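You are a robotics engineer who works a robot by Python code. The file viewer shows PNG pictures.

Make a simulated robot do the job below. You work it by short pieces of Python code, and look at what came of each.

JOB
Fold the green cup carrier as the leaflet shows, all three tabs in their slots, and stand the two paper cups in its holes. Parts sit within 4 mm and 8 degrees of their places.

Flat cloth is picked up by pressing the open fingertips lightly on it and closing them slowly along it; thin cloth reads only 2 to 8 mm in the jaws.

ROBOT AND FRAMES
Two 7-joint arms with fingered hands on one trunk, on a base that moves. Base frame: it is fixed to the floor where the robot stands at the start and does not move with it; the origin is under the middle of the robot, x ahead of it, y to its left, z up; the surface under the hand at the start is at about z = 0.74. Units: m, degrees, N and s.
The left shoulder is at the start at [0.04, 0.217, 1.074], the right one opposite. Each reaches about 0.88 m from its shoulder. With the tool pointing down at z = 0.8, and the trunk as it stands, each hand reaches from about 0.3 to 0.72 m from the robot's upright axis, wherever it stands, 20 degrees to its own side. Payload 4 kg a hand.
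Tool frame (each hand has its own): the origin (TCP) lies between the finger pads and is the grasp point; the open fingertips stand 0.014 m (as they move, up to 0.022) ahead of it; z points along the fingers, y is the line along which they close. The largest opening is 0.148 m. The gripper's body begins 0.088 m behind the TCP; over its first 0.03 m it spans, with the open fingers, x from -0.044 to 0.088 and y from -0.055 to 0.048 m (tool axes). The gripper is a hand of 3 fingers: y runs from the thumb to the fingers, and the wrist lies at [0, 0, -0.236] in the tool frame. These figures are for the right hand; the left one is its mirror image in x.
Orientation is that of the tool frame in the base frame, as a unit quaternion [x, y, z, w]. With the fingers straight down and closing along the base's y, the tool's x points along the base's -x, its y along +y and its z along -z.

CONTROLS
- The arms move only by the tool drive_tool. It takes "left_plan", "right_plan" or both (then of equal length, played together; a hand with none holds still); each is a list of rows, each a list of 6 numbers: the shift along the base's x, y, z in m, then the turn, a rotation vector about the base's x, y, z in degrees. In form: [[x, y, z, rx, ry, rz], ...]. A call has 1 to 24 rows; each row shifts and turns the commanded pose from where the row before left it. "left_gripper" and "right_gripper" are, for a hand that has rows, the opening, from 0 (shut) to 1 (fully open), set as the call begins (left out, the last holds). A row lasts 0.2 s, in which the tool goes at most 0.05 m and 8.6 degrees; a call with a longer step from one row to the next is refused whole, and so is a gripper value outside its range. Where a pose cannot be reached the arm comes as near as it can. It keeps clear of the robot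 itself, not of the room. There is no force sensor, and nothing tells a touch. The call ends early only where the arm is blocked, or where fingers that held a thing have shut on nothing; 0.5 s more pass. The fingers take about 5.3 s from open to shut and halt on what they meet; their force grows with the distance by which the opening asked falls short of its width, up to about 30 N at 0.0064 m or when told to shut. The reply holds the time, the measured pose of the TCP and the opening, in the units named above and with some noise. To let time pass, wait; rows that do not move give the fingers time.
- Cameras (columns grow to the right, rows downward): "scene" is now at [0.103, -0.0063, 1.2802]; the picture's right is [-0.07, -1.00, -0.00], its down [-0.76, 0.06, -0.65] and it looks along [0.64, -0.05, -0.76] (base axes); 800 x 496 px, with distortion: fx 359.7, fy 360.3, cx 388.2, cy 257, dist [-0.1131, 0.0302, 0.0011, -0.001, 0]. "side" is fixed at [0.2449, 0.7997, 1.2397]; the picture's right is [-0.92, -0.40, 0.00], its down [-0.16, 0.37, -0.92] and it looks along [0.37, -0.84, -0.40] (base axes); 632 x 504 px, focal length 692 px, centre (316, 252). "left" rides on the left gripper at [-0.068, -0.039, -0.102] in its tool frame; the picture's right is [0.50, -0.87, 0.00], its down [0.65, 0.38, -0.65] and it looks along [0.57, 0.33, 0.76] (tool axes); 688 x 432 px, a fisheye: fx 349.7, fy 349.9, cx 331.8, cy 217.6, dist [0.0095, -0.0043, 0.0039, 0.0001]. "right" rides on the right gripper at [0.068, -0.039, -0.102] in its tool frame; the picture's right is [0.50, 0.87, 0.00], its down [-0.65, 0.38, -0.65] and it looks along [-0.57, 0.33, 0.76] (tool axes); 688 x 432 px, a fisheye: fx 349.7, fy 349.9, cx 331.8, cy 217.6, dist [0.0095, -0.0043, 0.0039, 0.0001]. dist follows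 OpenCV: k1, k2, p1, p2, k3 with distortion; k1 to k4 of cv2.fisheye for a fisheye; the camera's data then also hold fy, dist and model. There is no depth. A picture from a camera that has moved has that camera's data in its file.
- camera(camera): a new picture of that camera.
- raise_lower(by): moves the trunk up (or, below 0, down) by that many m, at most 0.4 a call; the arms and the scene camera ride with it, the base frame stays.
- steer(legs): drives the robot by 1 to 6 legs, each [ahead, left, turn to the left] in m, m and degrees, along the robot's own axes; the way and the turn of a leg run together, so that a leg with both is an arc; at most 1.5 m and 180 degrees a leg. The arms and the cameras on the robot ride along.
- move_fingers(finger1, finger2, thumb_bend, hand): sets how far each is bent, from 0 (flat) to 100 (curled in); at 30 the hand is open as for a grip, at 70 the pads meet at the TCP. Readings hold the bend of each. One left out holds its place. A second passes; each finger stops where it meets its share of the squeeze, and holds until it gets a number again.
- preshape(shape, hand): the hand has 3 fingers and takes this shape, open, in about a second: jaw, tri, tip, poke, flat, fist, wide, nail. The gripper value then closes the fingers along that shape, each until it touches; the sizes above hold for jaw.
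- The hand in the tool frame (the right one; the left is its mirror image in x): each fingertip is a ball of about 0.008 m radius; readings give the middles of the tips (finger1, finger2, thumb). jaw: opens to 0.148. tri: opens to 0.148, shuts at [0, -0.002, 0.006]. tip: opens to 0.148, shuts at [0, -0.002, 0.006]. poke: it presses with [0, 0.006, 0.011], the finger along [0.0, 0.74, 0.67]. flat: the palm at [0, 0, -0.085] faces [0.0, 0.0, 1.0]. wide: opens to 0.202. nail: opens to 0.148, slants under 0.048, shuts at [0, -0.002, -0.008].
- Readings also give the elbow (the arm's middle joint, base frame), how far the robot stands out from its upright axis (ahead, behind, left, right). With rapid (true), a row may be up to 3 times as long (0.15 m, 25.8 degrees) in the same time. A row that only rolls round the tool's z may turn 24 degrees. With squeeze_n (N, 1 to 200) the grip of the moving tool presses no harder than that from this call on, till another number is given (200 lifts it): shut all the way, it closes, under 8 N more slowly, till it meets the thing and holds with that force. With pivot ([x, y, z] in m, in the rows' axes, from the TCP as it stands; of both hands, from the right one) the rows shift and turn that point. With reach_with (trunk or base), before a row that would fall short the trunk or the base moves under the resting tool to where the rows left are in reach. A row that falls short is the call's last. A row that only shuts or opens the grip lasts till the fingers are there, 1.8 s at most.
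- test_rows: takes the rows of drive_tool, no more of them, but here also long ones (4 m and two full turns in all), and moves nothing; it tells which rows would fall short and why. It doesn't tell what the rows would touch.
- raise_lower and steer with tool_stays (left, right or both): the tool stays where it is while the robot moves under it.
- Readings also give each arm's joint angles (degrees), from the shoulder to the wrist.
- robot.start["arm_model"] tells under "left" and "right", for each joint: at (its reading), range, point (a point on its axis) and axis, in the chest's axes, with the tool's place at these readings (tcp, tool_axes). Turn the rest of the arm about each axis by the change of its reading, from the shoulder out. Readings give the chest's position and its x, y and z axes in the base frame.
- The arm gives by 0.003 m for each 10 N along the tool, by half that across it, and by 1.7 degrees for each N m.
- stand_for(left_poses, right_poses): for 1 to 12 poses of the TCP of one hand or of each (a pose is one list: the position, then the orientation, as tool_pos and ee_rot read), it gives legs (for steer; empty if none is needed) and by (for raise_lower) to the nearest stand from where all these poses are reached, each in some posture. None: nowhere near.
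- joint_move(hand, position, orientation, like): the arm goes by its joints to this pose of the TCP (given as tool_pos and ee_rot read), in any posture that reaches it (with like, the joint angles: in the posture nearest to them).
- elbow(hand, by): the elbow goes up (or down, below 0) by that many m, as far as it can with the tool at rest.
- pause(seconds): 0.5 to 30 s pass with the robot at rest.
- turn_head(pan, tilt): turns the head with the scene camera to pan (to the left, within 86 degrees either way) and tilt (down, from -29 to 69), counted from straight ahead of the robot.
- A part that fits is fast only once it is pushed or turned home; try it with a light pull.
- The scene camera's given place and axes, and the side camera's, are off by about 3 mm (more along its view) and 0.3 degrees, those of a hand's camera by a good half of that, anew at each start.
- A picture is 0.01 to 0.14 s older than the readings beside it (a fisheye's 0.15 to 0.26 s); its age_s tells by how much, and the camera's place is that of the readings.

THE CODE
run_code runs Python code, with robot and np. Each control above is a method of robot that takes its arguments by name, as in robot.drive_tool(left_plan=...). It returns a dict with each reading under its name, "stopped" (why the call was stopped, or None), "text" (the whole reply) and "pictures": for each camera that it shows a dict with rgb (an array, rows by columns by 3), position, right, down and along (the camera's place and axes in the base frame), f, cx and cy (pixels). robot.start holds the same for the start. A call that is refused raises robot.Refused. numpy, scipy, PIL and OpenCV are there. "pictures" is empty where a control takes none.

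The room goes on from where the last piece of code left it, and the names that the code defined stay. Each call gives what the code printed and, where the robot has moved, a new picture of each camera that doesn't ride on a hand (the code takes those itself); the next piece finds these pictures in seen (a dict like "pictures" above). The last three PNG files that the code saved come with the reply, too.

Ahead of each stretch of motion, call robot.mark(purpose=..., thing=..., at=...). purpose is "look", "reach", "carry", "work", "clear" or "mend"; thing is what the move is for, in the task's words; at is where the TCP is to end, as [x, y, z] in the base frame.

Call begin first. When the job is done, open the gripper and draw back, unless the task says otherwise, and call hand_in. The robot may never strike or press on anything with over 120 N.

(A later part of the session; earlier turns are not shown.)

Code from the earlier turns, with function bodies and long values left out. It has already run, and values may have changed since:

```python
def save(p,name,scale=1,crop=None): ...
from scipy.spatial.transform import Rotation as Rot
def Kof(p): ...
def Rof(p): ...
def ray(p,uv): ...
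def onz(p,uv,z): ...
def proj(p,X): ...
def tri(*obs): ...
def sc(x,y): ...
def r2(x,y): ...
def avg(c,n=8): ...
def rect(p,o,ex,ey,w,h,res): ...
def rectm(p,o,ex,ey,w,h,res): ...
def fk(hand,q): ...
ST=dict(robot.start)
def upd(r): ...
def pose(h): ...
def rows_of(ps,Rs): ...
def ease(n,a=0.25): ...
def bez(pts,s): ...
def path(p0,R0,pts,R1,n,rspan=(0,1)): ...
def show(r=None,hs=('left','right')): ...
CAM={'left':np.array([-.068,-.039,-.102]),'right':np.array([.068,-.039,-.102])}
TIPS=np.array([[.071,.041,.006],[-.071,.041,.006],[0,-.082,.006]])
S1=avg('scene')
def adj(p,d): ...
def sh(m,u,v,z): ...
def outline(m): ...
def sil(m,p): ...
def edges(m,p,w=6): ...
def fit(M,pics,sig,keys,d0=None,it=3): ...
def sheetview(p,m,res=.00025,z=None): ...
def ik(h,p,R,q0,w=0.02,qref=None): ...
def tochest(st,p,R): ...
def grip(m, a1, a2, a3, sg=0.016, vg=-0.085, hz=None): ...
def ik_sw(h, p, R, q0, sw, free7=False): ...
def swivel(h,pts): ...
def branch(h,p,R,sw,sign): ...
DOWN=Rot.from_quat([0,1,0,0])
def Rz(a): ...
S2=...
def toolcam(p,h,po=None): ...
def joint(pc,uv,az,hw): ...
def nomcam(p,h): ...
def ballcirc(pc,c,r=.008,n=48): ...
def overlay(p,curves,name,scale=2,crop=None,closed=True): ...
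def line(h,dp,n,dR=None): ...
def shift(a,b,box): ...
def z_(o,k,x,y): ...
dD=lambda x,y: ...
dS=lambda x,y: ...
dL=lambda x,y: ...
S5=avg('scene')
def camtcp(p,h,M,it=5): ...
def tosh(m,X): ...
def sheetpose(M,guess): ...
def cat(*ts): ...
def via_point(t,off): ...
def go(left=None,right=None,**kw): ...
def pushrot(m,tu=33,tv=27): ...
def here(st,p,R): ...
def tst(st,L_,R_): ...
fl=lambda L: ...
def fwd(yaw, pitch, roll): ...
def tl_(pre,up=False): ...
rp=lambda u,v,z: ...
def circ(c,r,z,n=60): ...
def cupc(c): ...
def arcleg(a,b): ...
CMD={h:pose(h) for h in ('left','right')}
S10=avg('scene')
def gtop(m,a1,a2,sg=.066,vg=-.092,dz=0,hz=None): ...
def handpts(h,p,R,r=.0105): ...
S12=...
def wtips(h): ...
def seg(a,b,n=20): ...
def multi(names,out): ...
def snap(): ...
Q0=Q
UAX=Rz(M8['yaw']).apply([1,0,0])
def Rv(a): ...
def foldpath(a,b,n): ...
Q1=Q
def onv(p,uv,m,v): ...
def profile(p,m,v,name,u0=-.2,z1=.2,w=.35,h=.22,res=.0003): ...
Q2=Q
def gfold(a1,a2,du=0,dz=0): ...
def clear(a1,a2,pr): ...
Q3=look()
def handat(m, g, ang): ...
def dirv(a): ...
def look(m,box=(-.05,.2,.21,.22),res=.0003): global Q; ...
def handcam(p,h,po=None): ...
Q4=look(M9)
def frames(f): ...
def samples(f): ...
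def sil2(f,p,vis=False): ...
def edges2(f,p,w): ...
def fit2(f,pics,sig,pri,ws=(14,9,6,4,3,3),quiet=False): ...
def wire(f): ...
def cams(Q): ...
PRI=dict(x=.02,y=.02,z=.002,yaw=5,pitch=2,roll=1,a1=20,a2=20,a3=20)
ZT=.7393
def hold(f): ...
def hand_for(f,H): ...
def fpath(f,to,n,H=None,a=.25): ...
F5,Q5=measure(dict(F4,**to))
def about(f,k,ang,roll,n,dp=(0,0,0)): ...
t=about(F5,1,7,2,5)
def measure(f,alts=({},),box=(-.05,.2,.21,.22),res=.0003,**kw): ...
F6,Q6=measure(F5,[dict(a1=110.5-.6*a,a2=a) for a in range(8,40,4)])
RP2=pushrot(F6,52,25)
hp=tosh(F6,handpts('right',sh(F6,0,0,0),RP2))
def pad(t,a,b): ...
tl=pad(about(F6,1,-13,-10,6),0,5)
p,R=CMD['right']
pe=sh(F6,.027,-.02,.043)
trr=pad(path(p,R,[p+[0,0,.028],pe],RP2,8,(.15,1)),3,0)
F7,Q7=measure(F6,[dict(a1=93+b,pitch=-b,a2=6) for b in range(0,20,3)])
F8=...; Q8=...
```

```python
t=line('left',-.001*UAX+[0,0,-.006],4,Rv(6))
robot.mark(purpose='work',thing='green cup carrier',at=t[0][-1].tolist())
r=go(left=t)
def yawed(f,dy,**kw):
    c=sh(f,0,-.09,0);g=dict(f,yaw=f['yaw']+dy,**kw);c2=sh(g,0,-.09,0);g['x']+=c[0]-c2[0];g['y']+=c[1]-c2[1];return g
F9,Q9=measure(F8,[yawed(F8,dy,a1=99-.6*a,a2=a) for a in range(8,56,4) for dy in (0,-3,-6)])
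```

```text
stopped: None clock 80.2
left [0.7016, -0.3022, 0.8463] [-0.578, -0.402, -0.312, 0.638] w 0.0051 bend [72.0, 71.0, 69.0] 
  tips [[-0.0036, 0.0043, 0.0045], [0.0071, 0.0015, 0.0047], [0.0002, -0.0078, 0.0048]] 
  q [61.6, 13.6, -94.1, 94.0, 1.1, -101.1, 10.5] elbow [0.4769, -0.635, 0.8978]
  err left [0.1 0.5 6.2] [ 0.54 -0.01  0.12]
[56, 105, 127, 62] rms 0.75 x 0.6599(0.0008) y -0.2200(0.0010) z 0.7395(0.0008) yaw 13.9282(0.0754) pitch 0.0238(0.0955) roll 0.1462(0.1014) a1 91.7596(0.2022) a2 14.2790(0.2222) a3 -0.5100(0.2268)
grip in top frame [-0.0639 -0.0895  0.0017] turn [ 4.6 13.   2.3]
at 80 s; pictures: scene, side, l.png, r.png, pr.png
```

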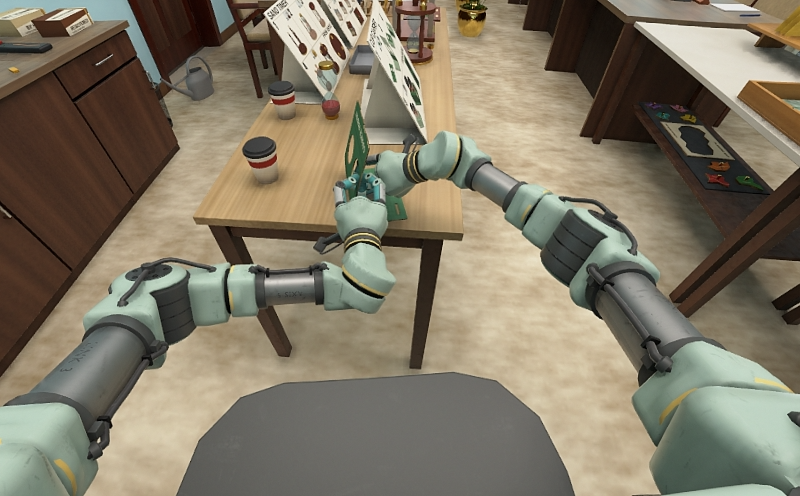

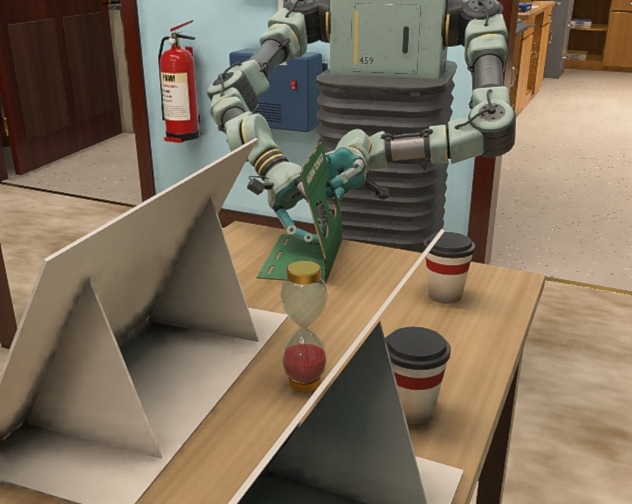

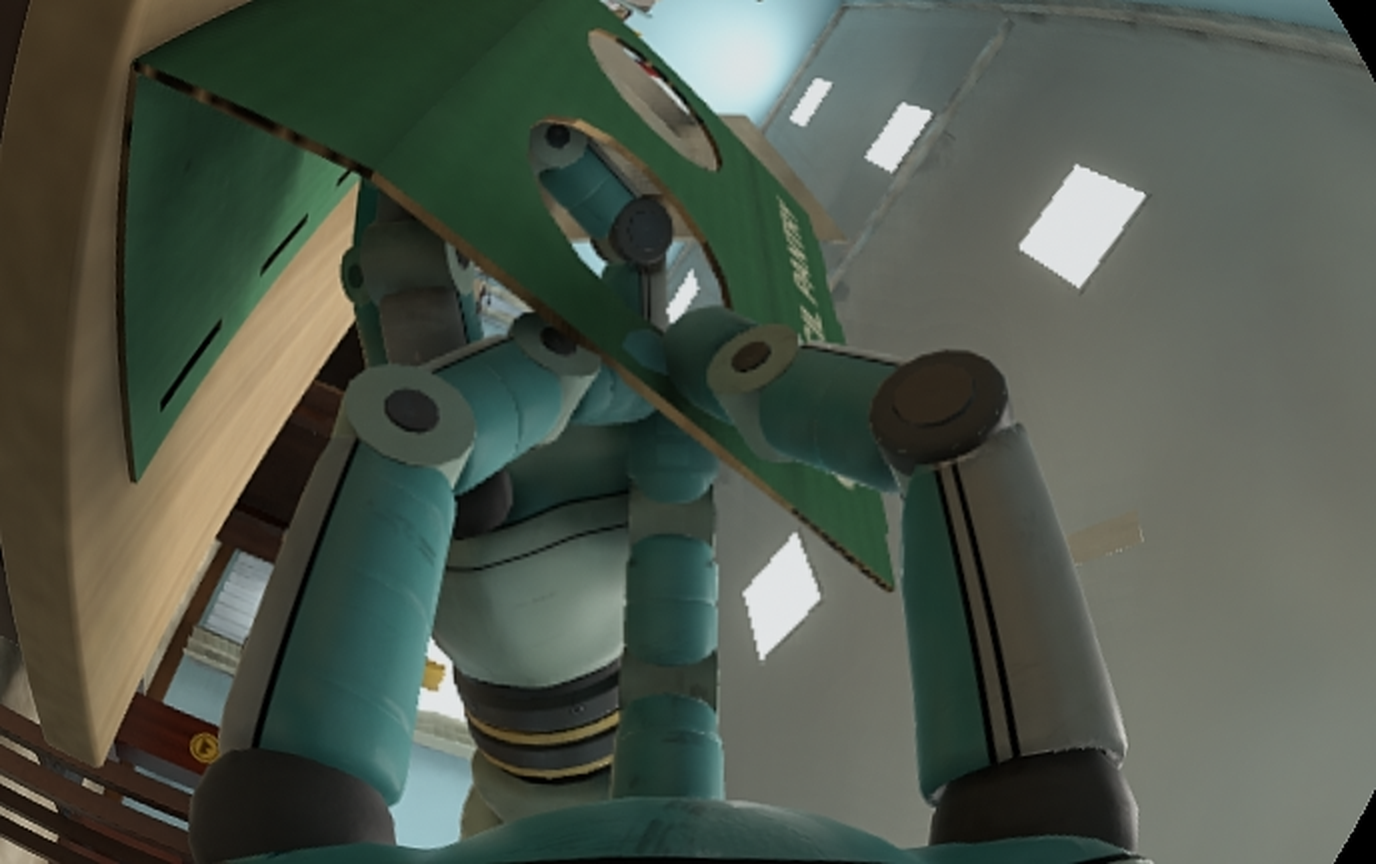

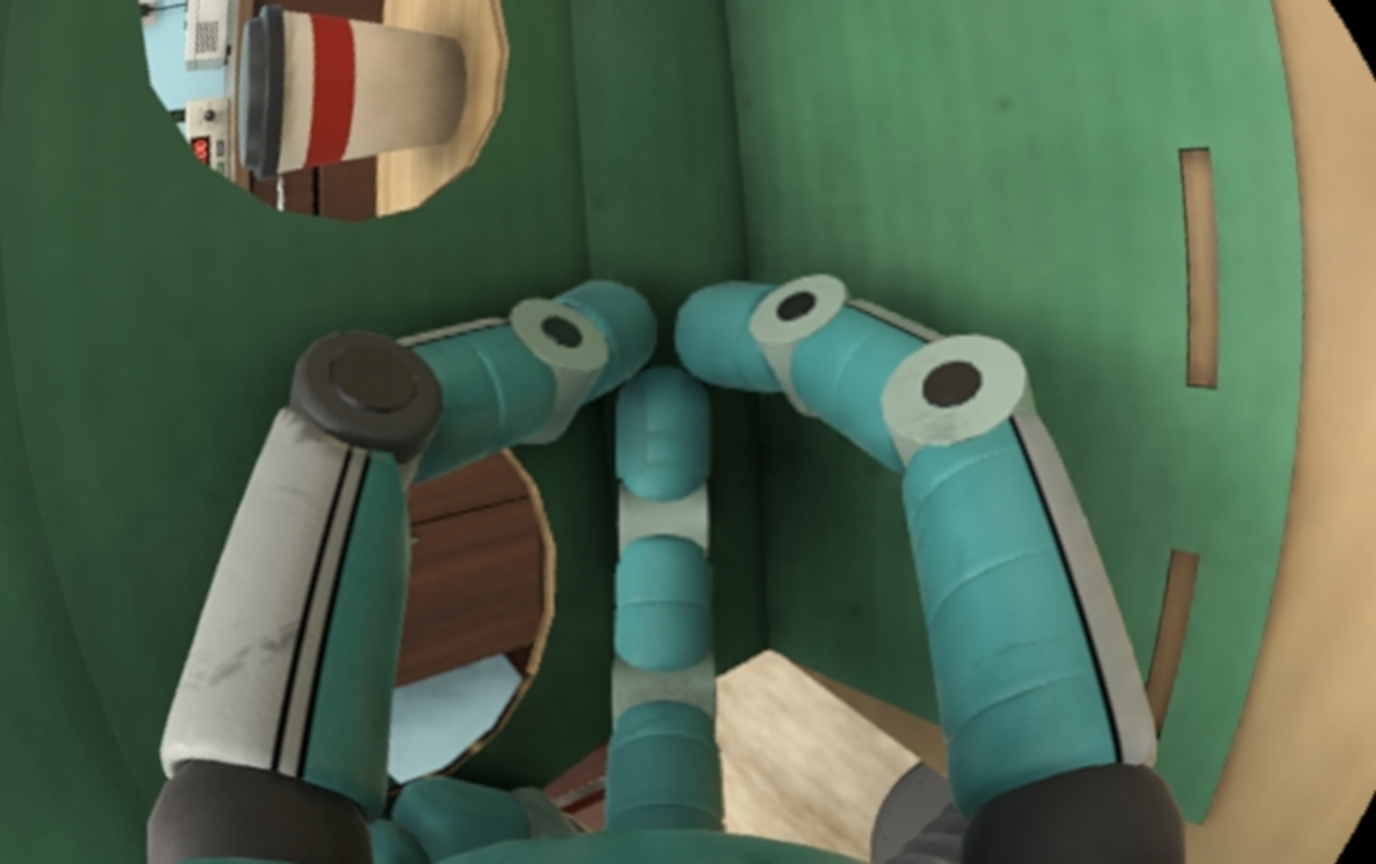

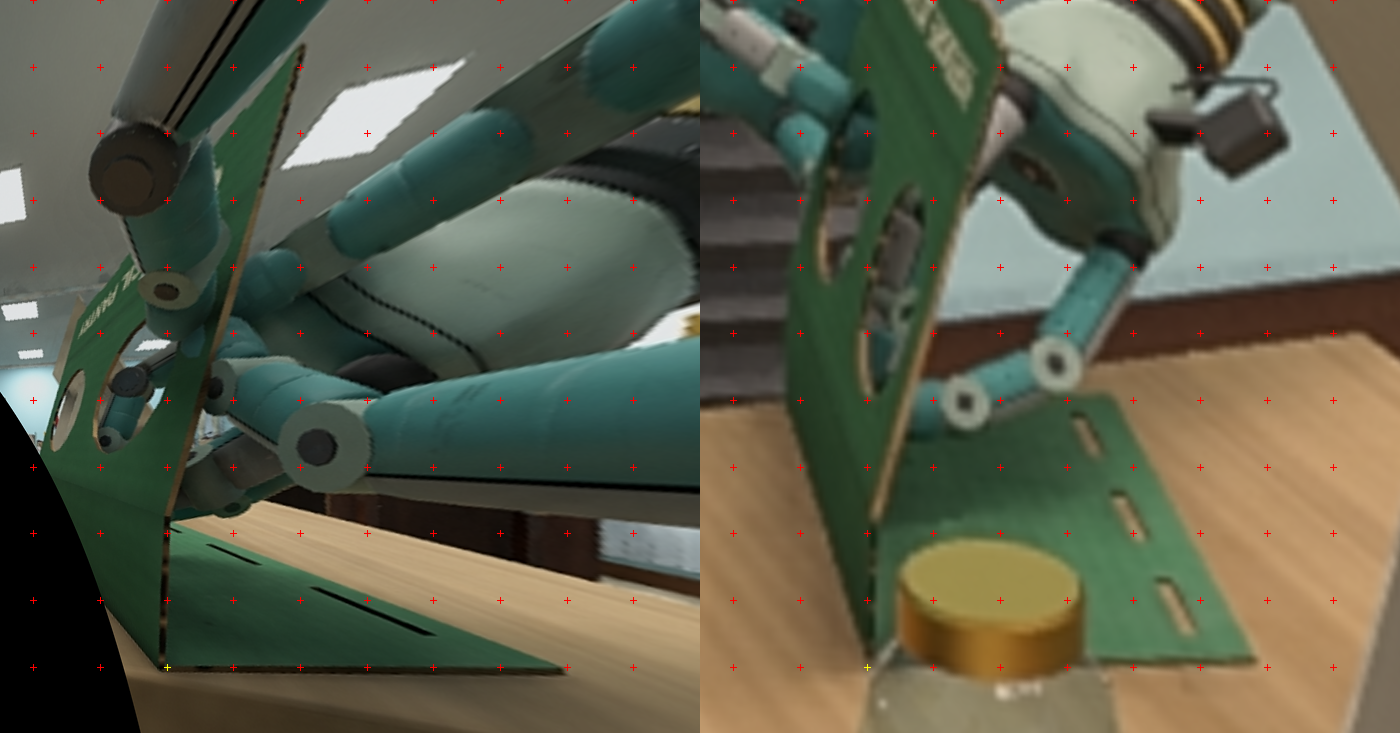

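```python
boxes=[(20,40,180,200),(180,330,300,370),(650,250,790,330)]
for n,p in [('S10',S10),('S12',S12),('Q0',Q0['scene']),('Q1',Q1['scene']),('Q2',Q2['scene']),('Q3',Q3['scene']),('Q4',Q4['scene']),('Q5',Q5['scene']),('Q6',Q6['scene']),('Q7',Q7['scene']),('Q8',Q8['scene']),('Q9',Q9['scene'])]:
    try: print(n,shift(Q4['scene'],p,(265,5,420,90)),shift(Q4['scene'],p,(190,130,275,230)))
    except Exception as e: print(n,'x')
print('press on table 5 mm',shift(S2,S5,(0,260,330,400)),'arm out',shift(S1,S2,(60,260,330,400)))
for q in (Q4,Q5,Q7,Q8,Q9): print([shift(Q4['side'],q['side'],b) for b in [(335,5,440,70),(320,80,450,120)]])
print(ST['chest position'],ST['chest axes'])
```

```text
S10 [-0.24 -0.04] [-0.37 -0.06]
S12 [ 0.25 -0.38] [ 0.18 -0.65]
Q0 [ 0.26 -0.07] [ 0.32 -0.6 ]
Q1 [0.4  0.08] [ 0.56 -0.46]
Q2 [0.12 0.18] [ 0.21 -0.31]
Q3 [-0.15 -0.22] [-0.29 -0.22]
Q4 [-0.    0.01] [-0.03 -0.02]
Q5 [0.15 0.56] [0.4  0.08]
Q6 [0.13 0.44] [ 0.34 -0.11]
Q7 [0.16 0.06] [ 0.22 -0.23]
Q8 [ 0.14 -0.06] [ 0.13 -0.23]
Q9 [0.08 0.31] [ 0.23 -0.13]
press on table 5 mm [ 0.23 -0.38] arm out [ 0.63 -0.09]
[array([-0.01,  0.01]), array([-0.17, -0.02])]
[array([ 0.22, -0.13]), array([-0.57, -0.43])]
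[array([0.28, 0.23]), array([-0.  ,  0.11])]
[array([0.25, 0.27]), array([-0.04,  0.18])]
[array([0.17, 0.21]), array([-0.01, -0.02])]
[0.8049, -0.9435, 1.074] [[-0.1487, 0.9889, -0.0038], [-0.9889, -0.1487, 0.0007], [0.0002, 0.0038, 1.0]]
at 80 s; pictures: none, as the robot has not moved
```

```python
RG=Rot.from_matrix(np.array([[-1,0,0],[0,0,1],[0,1,0]]))
def Hgrip(lag,g=(-.064,-.0895,.002)): return np.array(g),Rot.from_euler('y',lag,degrees=True)*RG
F9.update(pitch=0,roll=0,z=ZT)
VAX=Rz(F9['yaw']).apply([0,1,0]);UAX=Rz(F9['yaw']).apply([1,0,0])
pe,Re=hand_for(dict(F9,a1=66,a2=52),Hgrip(10));print((pe-CMD['left'][0])*1e3,(Re*CMD['left'][1].inv()).as_rotvec(degrees=True))
def strad(f,pitch,tv=15):
    return Rz(f['yaw'])*Rot.from_euler('y',pitch,degrees=True)*Rot.from_euler('x',tv,degrees=True)*Rz(180)*DOWN
p,R=CMD['right'];pw=sh(F9,.21,-.04,.13);Rw=strad(F9,30)
print(Rz(-F9['yaw']).apply(strad(F9,0).apply(np.vstack([TIPS,CAM['right']]))))
trr=path(p,R,[sh(F9,.14,-.03,.04),pw],Rw,12,(.3,1))
tl=pad(path(*CMD['left'],[pe],Re,7),5,0)
robot.mark(purpose='work',thing='green cup carrier',at=pe.tolist())
r=go(tl,trr)
F10,Q10=measure(F9,[yawed(F9,dy,a1=98-.6*a+b,a2=a,pitch=-b) for a in range(12,60,4) for dy in (0,-3,-6) for b in (0,5,10,15,20)],box=(-.06,.2,.21,.22))
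```

```text
[-6.9537 -0.9828 -2.921 ] [-1.6871  8.628   5.2757]
[[ 0.071  -0.0381 -0.0164]
 [-0.071  -0.0381 -0.0164]
 [ 0.      0.0808  0.0154]
 [ 0.068   0.0113  0.1086]]
stopped: None clock 84.1
left [0.6948, -0.3038, 0.8404] [-0.59, -0.384, -0.23, 0.672] w 0.0052 bend [72.0, 71.0, 68.0] 
  tips [[-0.0041, 0.0031, 0.0031], [0.0073, 0.001, 0.0039], [0.0005, -0.0089, 0.0054]] 
  q [61.4, 11.3, -94.6, 91.6, 5.2, -108.4, 5.4] elbow [0.493, -0.6307, 0.8971]
right [0.8714, -0.2065, 0.8689] [0.954, 0.082, -0.272, -0.094] w 0.0039 bend [68.0, 69.0, 69.0] 
  tips [[0.0091, 0.0056, 0.0056], [-0.0089, 0.0043, 0.0051], [-0.0004, -0.0104, 0.0067]] 
  q [87.3, 21.9, -80.7, 34.7, -96.0, 87.6, -18.1] elbow [1.069, -0.514, 1.0605]
  err left [ 0.2 -0.2  3.2] [0.48 0.17 0.24]
  err right [-2.   1.8 -0.4] [-0.03  0.25 -0.03]
[96, 107, 137, 90] rms 0.78 x 0.6576(0.0008) y -0.2194(0.0010) z 0.7395(0.0008) yaw 13.5473(0.0753) pitch -10.3247(0.1080) roll 0.0590(0.0844) a1 80.7145(0.2424) a2 45.8013(0.2400) a3 -0.5196(0.2189)
grip in top frame [-0.0656 -0.0907  0.0031] turn [-0.8 11.9  0.1]
at 84 s; pictures: scene, side, l.png, r.png, pr.png
```

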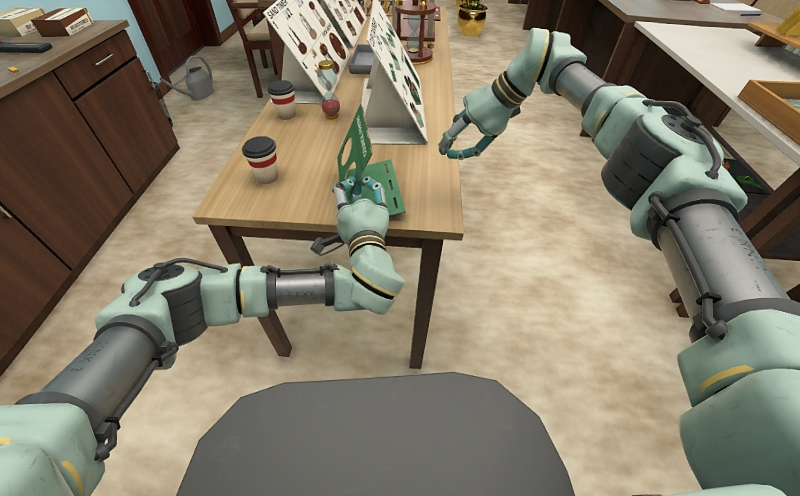

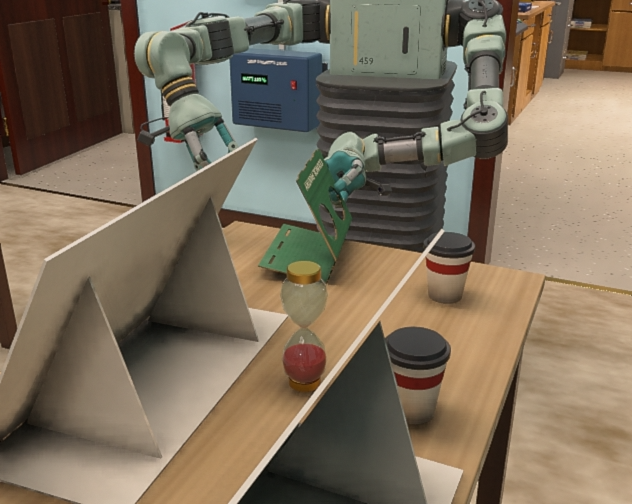

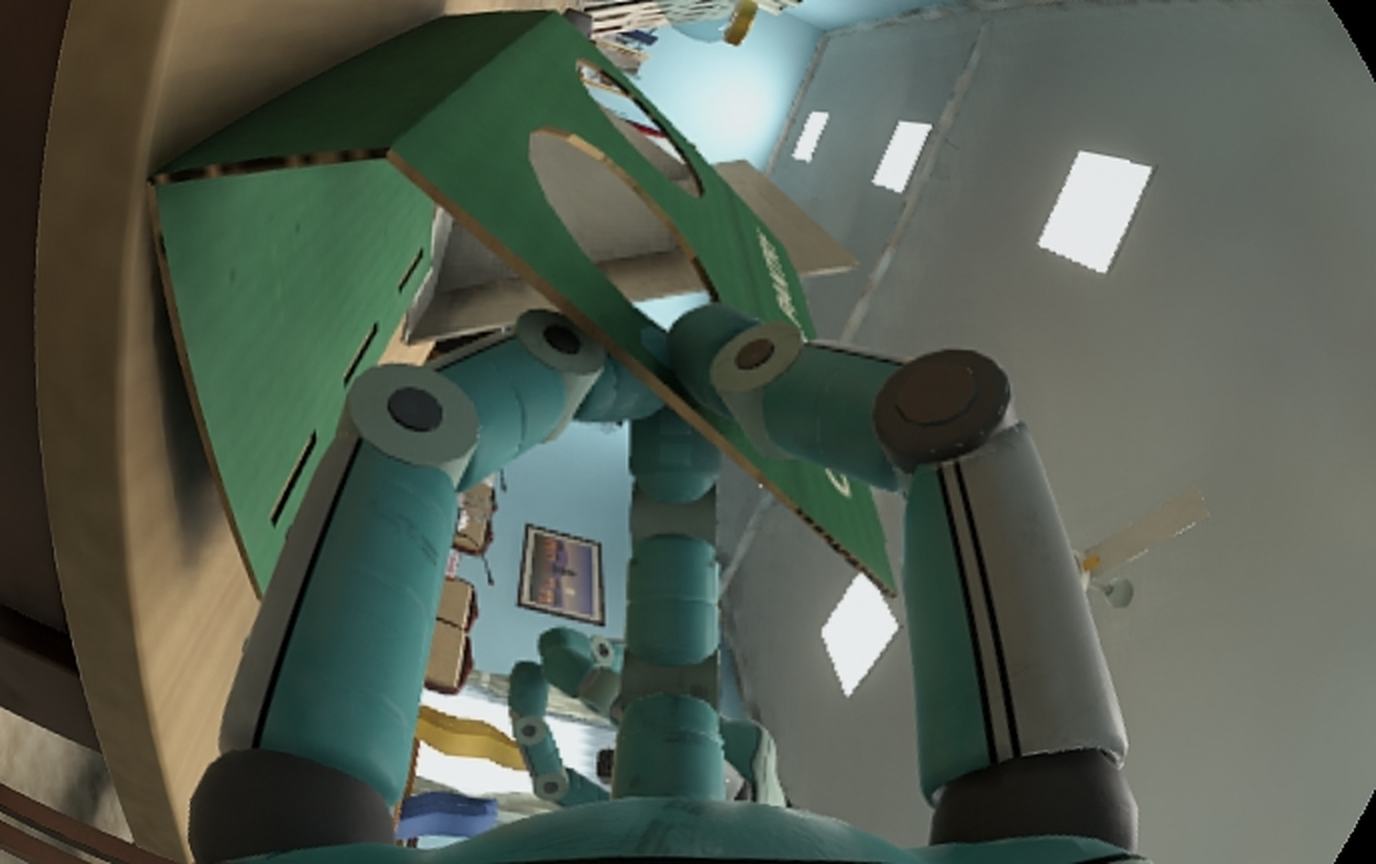

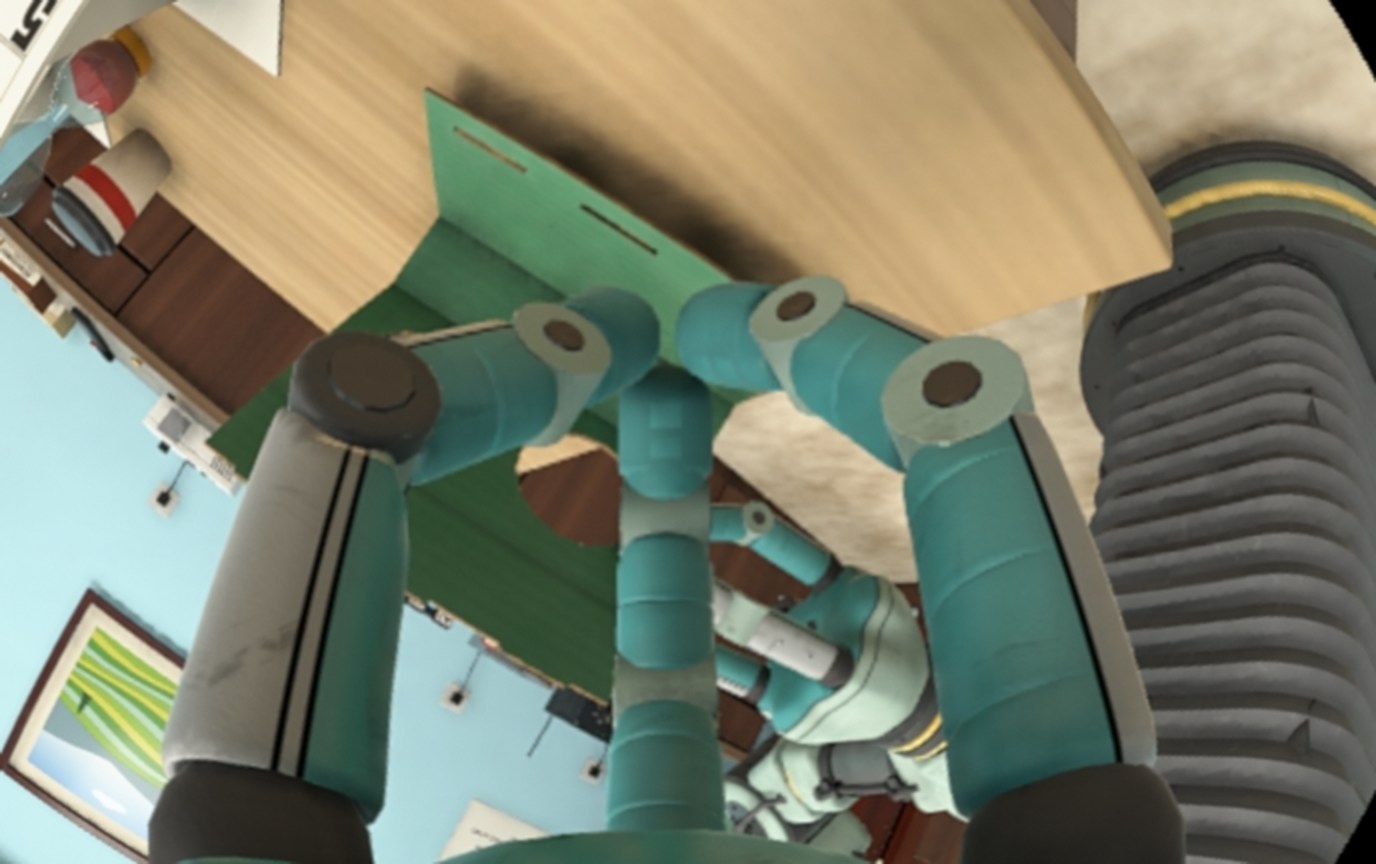

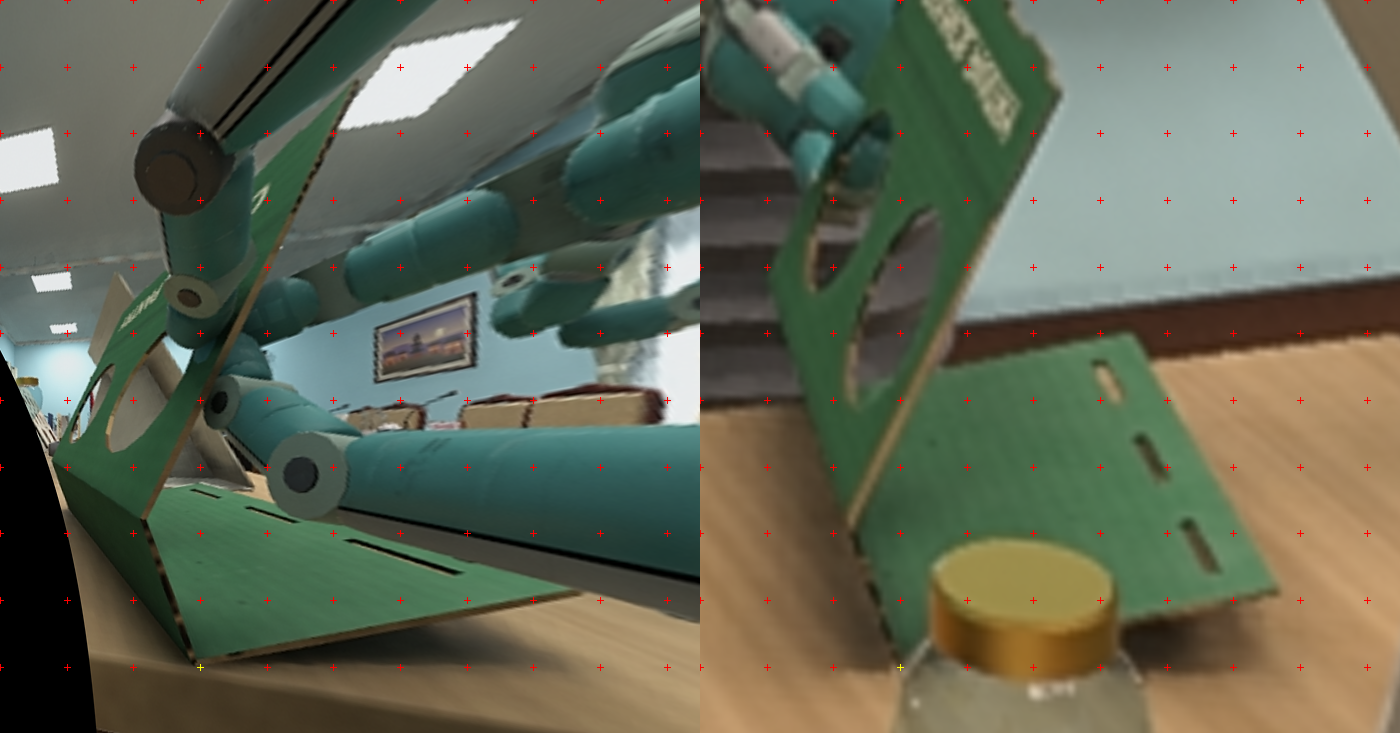

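```python
def chordstate(f,a2,chord,a1=81):
    g=.0655;b=np.degrees(np.arctan2(g*np.sin(np.radians(a2)),.045+g*np.cos(np.radians(a2))));wa=chord-b
    return dict(f,a2=a2,a1=max(a1,wa),pitch=min(0,wa-a1),roll=0,z=ZT)
F10.update(roll=0,z=ZT)
H=Hgrip(11,(-.0655,-.0903,.0025))
x=[hand_for(chordstate(F10,52+46*s,97+5*s),H) for s in ease(10)]
off=CMD['left'][0]-x[0][0];print(off*1e3)
t=(np.array([y[0]+off*(1-s) for y,s in zip(x,ease(10))]),[CMD['left'][1]]+[y[1] for y in x[1:]])
robot.mark(purpose='work',thing='green cup carrier',at=t[0][-1].tolist())
r=go(left=t)
F11,Q11=measure(F10,[chordstate(F10,a,102+c) for a in (92,96,100) for c in (-4,0,4)],box=(-.06,.2,.21,.22))
```

```text
[ 2.1512  0.2057 -1.091 ]
stopped: None clock 86.8
left [0.6948, -0.304, 0.811] [-0.658, -0.262, -0.102, 0.699] w 0.0052 bend [72.0, 71.0, 68.0] 
  tips [[-0.0041, 0.0031, 0.0031], [0.0073, 0.001, 0.0039], [0.0005, -0.0089, 0.0054]] 
  q [63.8, 10.2, -102.9, 88.2, 8.6, -109.2, -7.9] elbow [0.5022, -0.6235, 0.9053]
  err left [ 0.2 -0.7  0.2] [-0.15 -0.   -0.14]
[104, 64, 117, 76] rms 0.84 x 0.6575(0.0008) y -0.2205(0.0011) z 0.7387(0.0008) yaw 13.5582(0.0986) pitch -39.1836(0.1408) roll -0.2163(0.1060) a1 81.6962(0.2452) a2 96.5887(0.2192) a3 -0.0285(0.2670)
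grip in top frame [-0.0649 -0.0902  0.0025] turn [ 0.  10.9  0.2]
at 87 s; pictures: scene, side, l.png, r.png, pr.png
```

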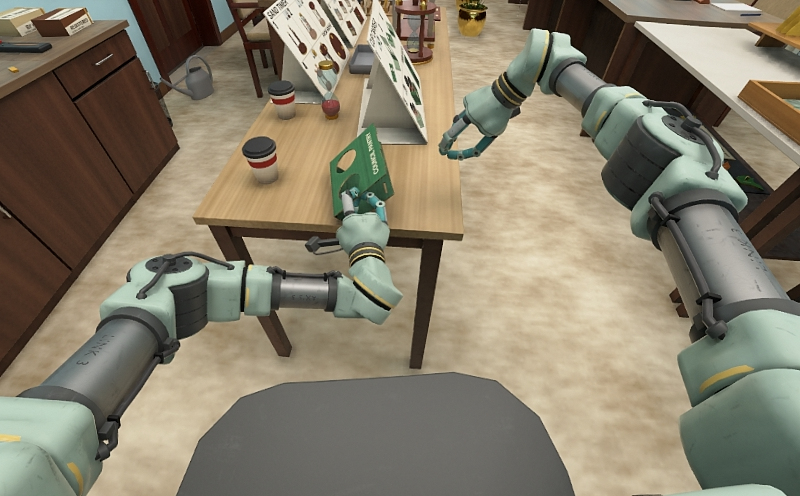

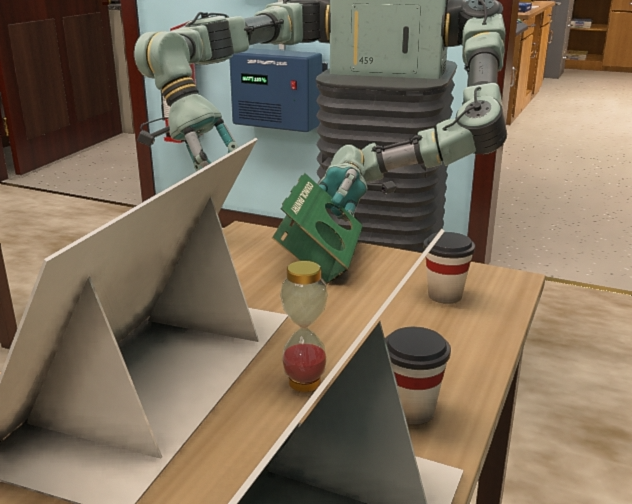

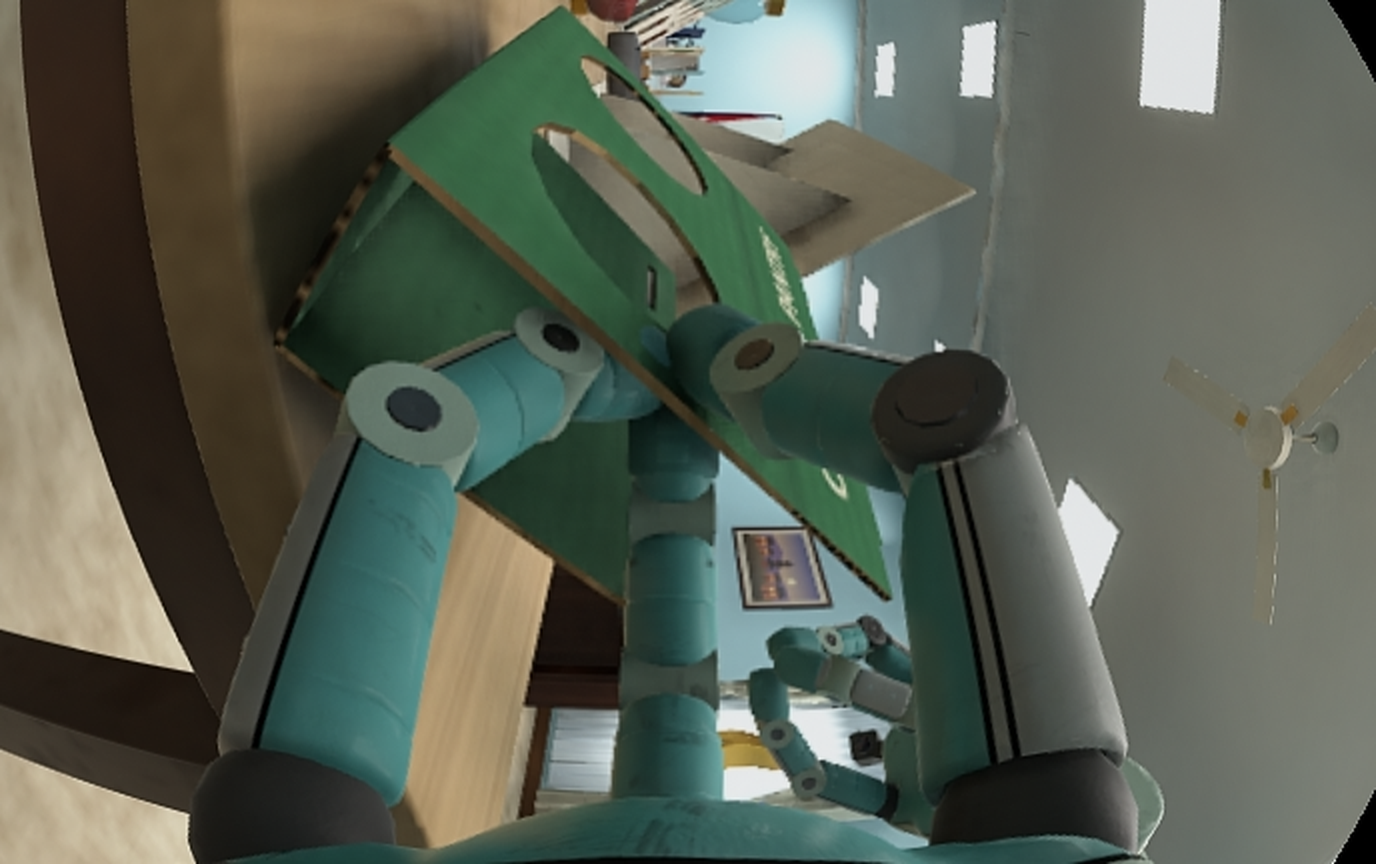

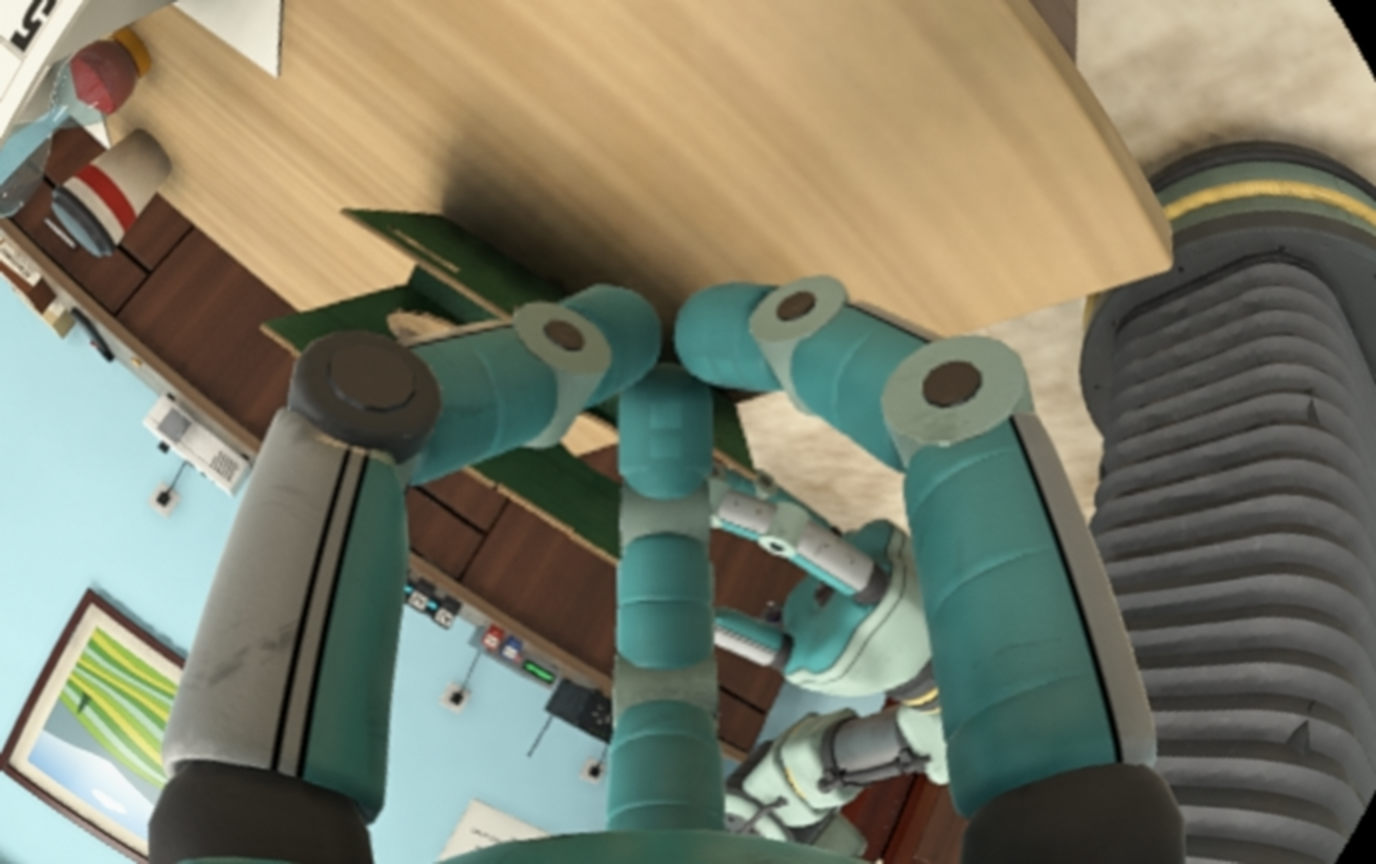

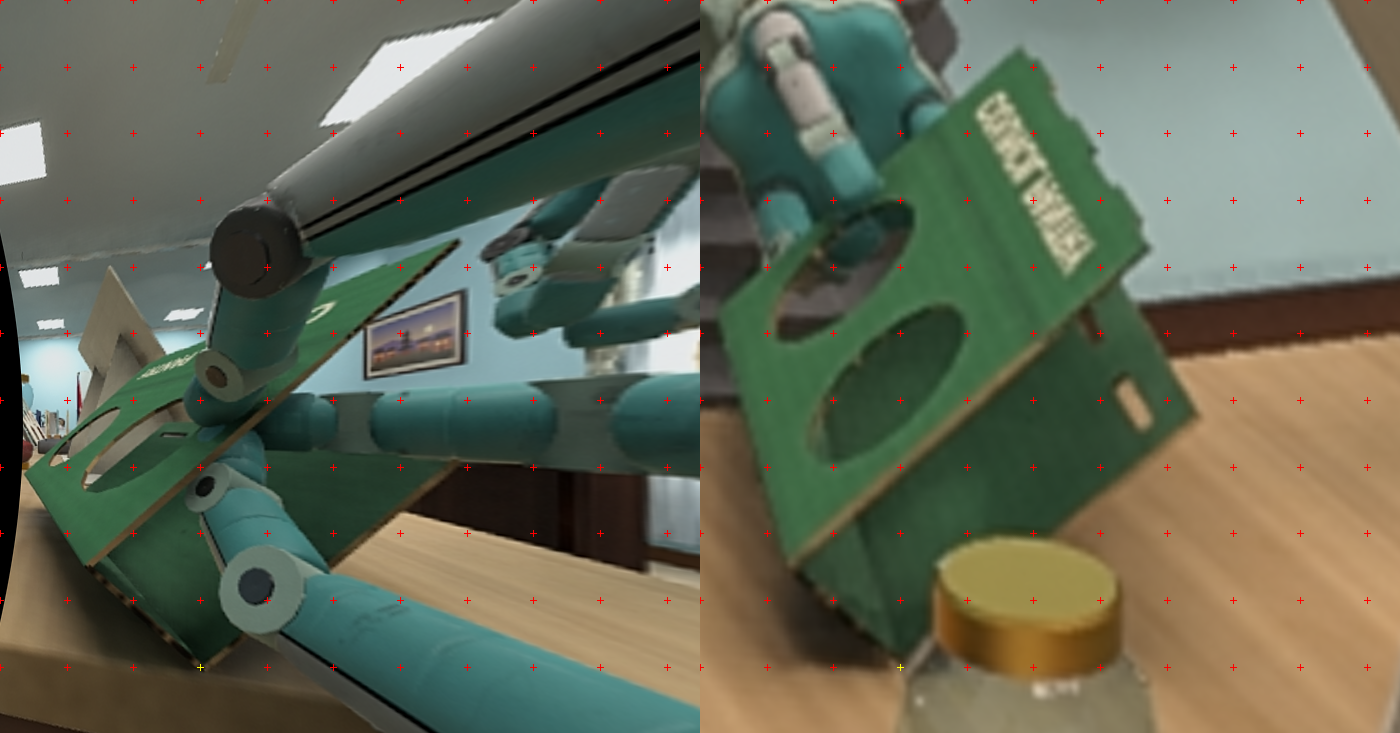

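```python
F11.update(roll=0,z=ZT)
xy=sh(F11,0,.012,0);to=dict(x=xy[0],y=xy[1],pitch=0,a1=86,a2=84);Fg=dict(F11,**to)
tl=pad(fpath(F11,to,11),0,13)
rr=.074;A_=np.array([-.866*rr,.5*rr,.006]);B_=np.array([.866*rr,.5*rr,.006])
def ontop(f,s,v,h): o,Rm=frames(f)[2];return o+Rm@[-s,v,-(.0012+h)]
Rs0=strad(Fg,-10,17);pa=ontop(Fg,.006,-.073,.008+.010)-Rs0.apply(A_)
p,R=CMD['right']
trr=pad(path(p,R,[pa+[0,0,.06],pa],Rs0,16),8,0)
Lh=handpts('left',tl[0][-1],tl[1][-1],r=.007);Rh=handpts('right',pa-[0,0,.015],Rs0,rr);print(np.linalg.norm(Lh[:,None]-Rh,axis=2).min(),tosh(Fg,Lh)[:,2].min())
Rs1=strad(Fg,16,17);pb=ontop(Fg,.006,-.073,0)-Rs1.apply(A_)
tt=robot.test_rows(left_plan=rows_of([CMD['left'][0],tl[0][-1],tl[0][-1]],[CMD['left'][1],tl[1][-1],tl[1][-1]]),right_plan=rows_of([p,pa,pb],[R,Rs0,Rs1]))['text'];print(tt)
if tt.startswith('every'):
    robot.mark(purpose='work',thing='green cup carrier',at=tl[0][-1].tolist())
    r=go(tl,trr,right_gripper=2*(rr-.008)/.148)
    BX=(-.03,.11,.2,.125)
    F12,Q12=measure(Fg,box=BX,res=.00028)
    print(tosh(F12,wtips('right')))
```

```text
0.05060055618965811 0.03344770169565514
every row is in reach
left fingertips at the last pose, as now bent (base frame): [[0.73, -0.278, 0.791], [0.74, -0.276, 0.792], [0.734, -0.276, 0.802]]
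right fingertips at the last pose, as now bent (base frame): [[0.736, -0.232, 0.776], [0.719, -0.235, 0.782], [0.725, -0.219, 0.783]]
stopped: None clock 93.3
left [0.7359, -0.2802, 0.7932] [0.703, 0.078, -0.09, -0.701] w 0.0051 bend [72.0, 71.0, 68.0] 
  tips [[-0.0049, 0.0028, 0.0043], [0.0072, 0.0014, 0.0045], [0.0005, -0.0089, 0.0054]] 
  q [68.3, 0.1, -112.7, 75.4, 16.6, -108.0, -30.3] elbow [0.5605, -0.607, 0.9241]
right [0.7201, -0.2315, 0.8339] [0.977, 0.13, 0.069, -0.156] w 0.1334 bend [34.0, 34.0, 34.0] 
  tips [[0.0639, 0.0376, 0.0063], [-0.0648, 0.0364, 0.0053], [0.0, -0.0742, 0.0061]] 
  q [90.6, -13.6, -104.5, 16.9, -118.8, 89.5, -0.3] elbow [0.8456, -0.5504, 1.0708]
  err left [ 1.1  1.1 -0.7] [-0.07  0.12  0.1 ]
  err right [-1.8  1.6  1.1] [-0.04 -0.11  0.08]
[41, 77, 116, 48] rms 0.72 x 0.6561(0.0010) y -0.2081(0.0011) z 0.7423(0.0008) yaw 13.9721(0.1218) pitch 2.1711(0.2096) roll 0.1226(0.0870) a1 80.9480(0.6511) a2 89.8772(0.5188) a3 -0.6421(0.2311)
grip in top frame [-0.0655 -0.0891  0.0028] turn [0.2 8.  0.3]
[[ 0.1221 -0.0726  0.0861]
 [-0.0048 -0.0711  0.0648]
 [ 0.0541  0.0346  0.1072]]
at 93 s; pictures: scene, side, l.png, r.png, pr.png
```

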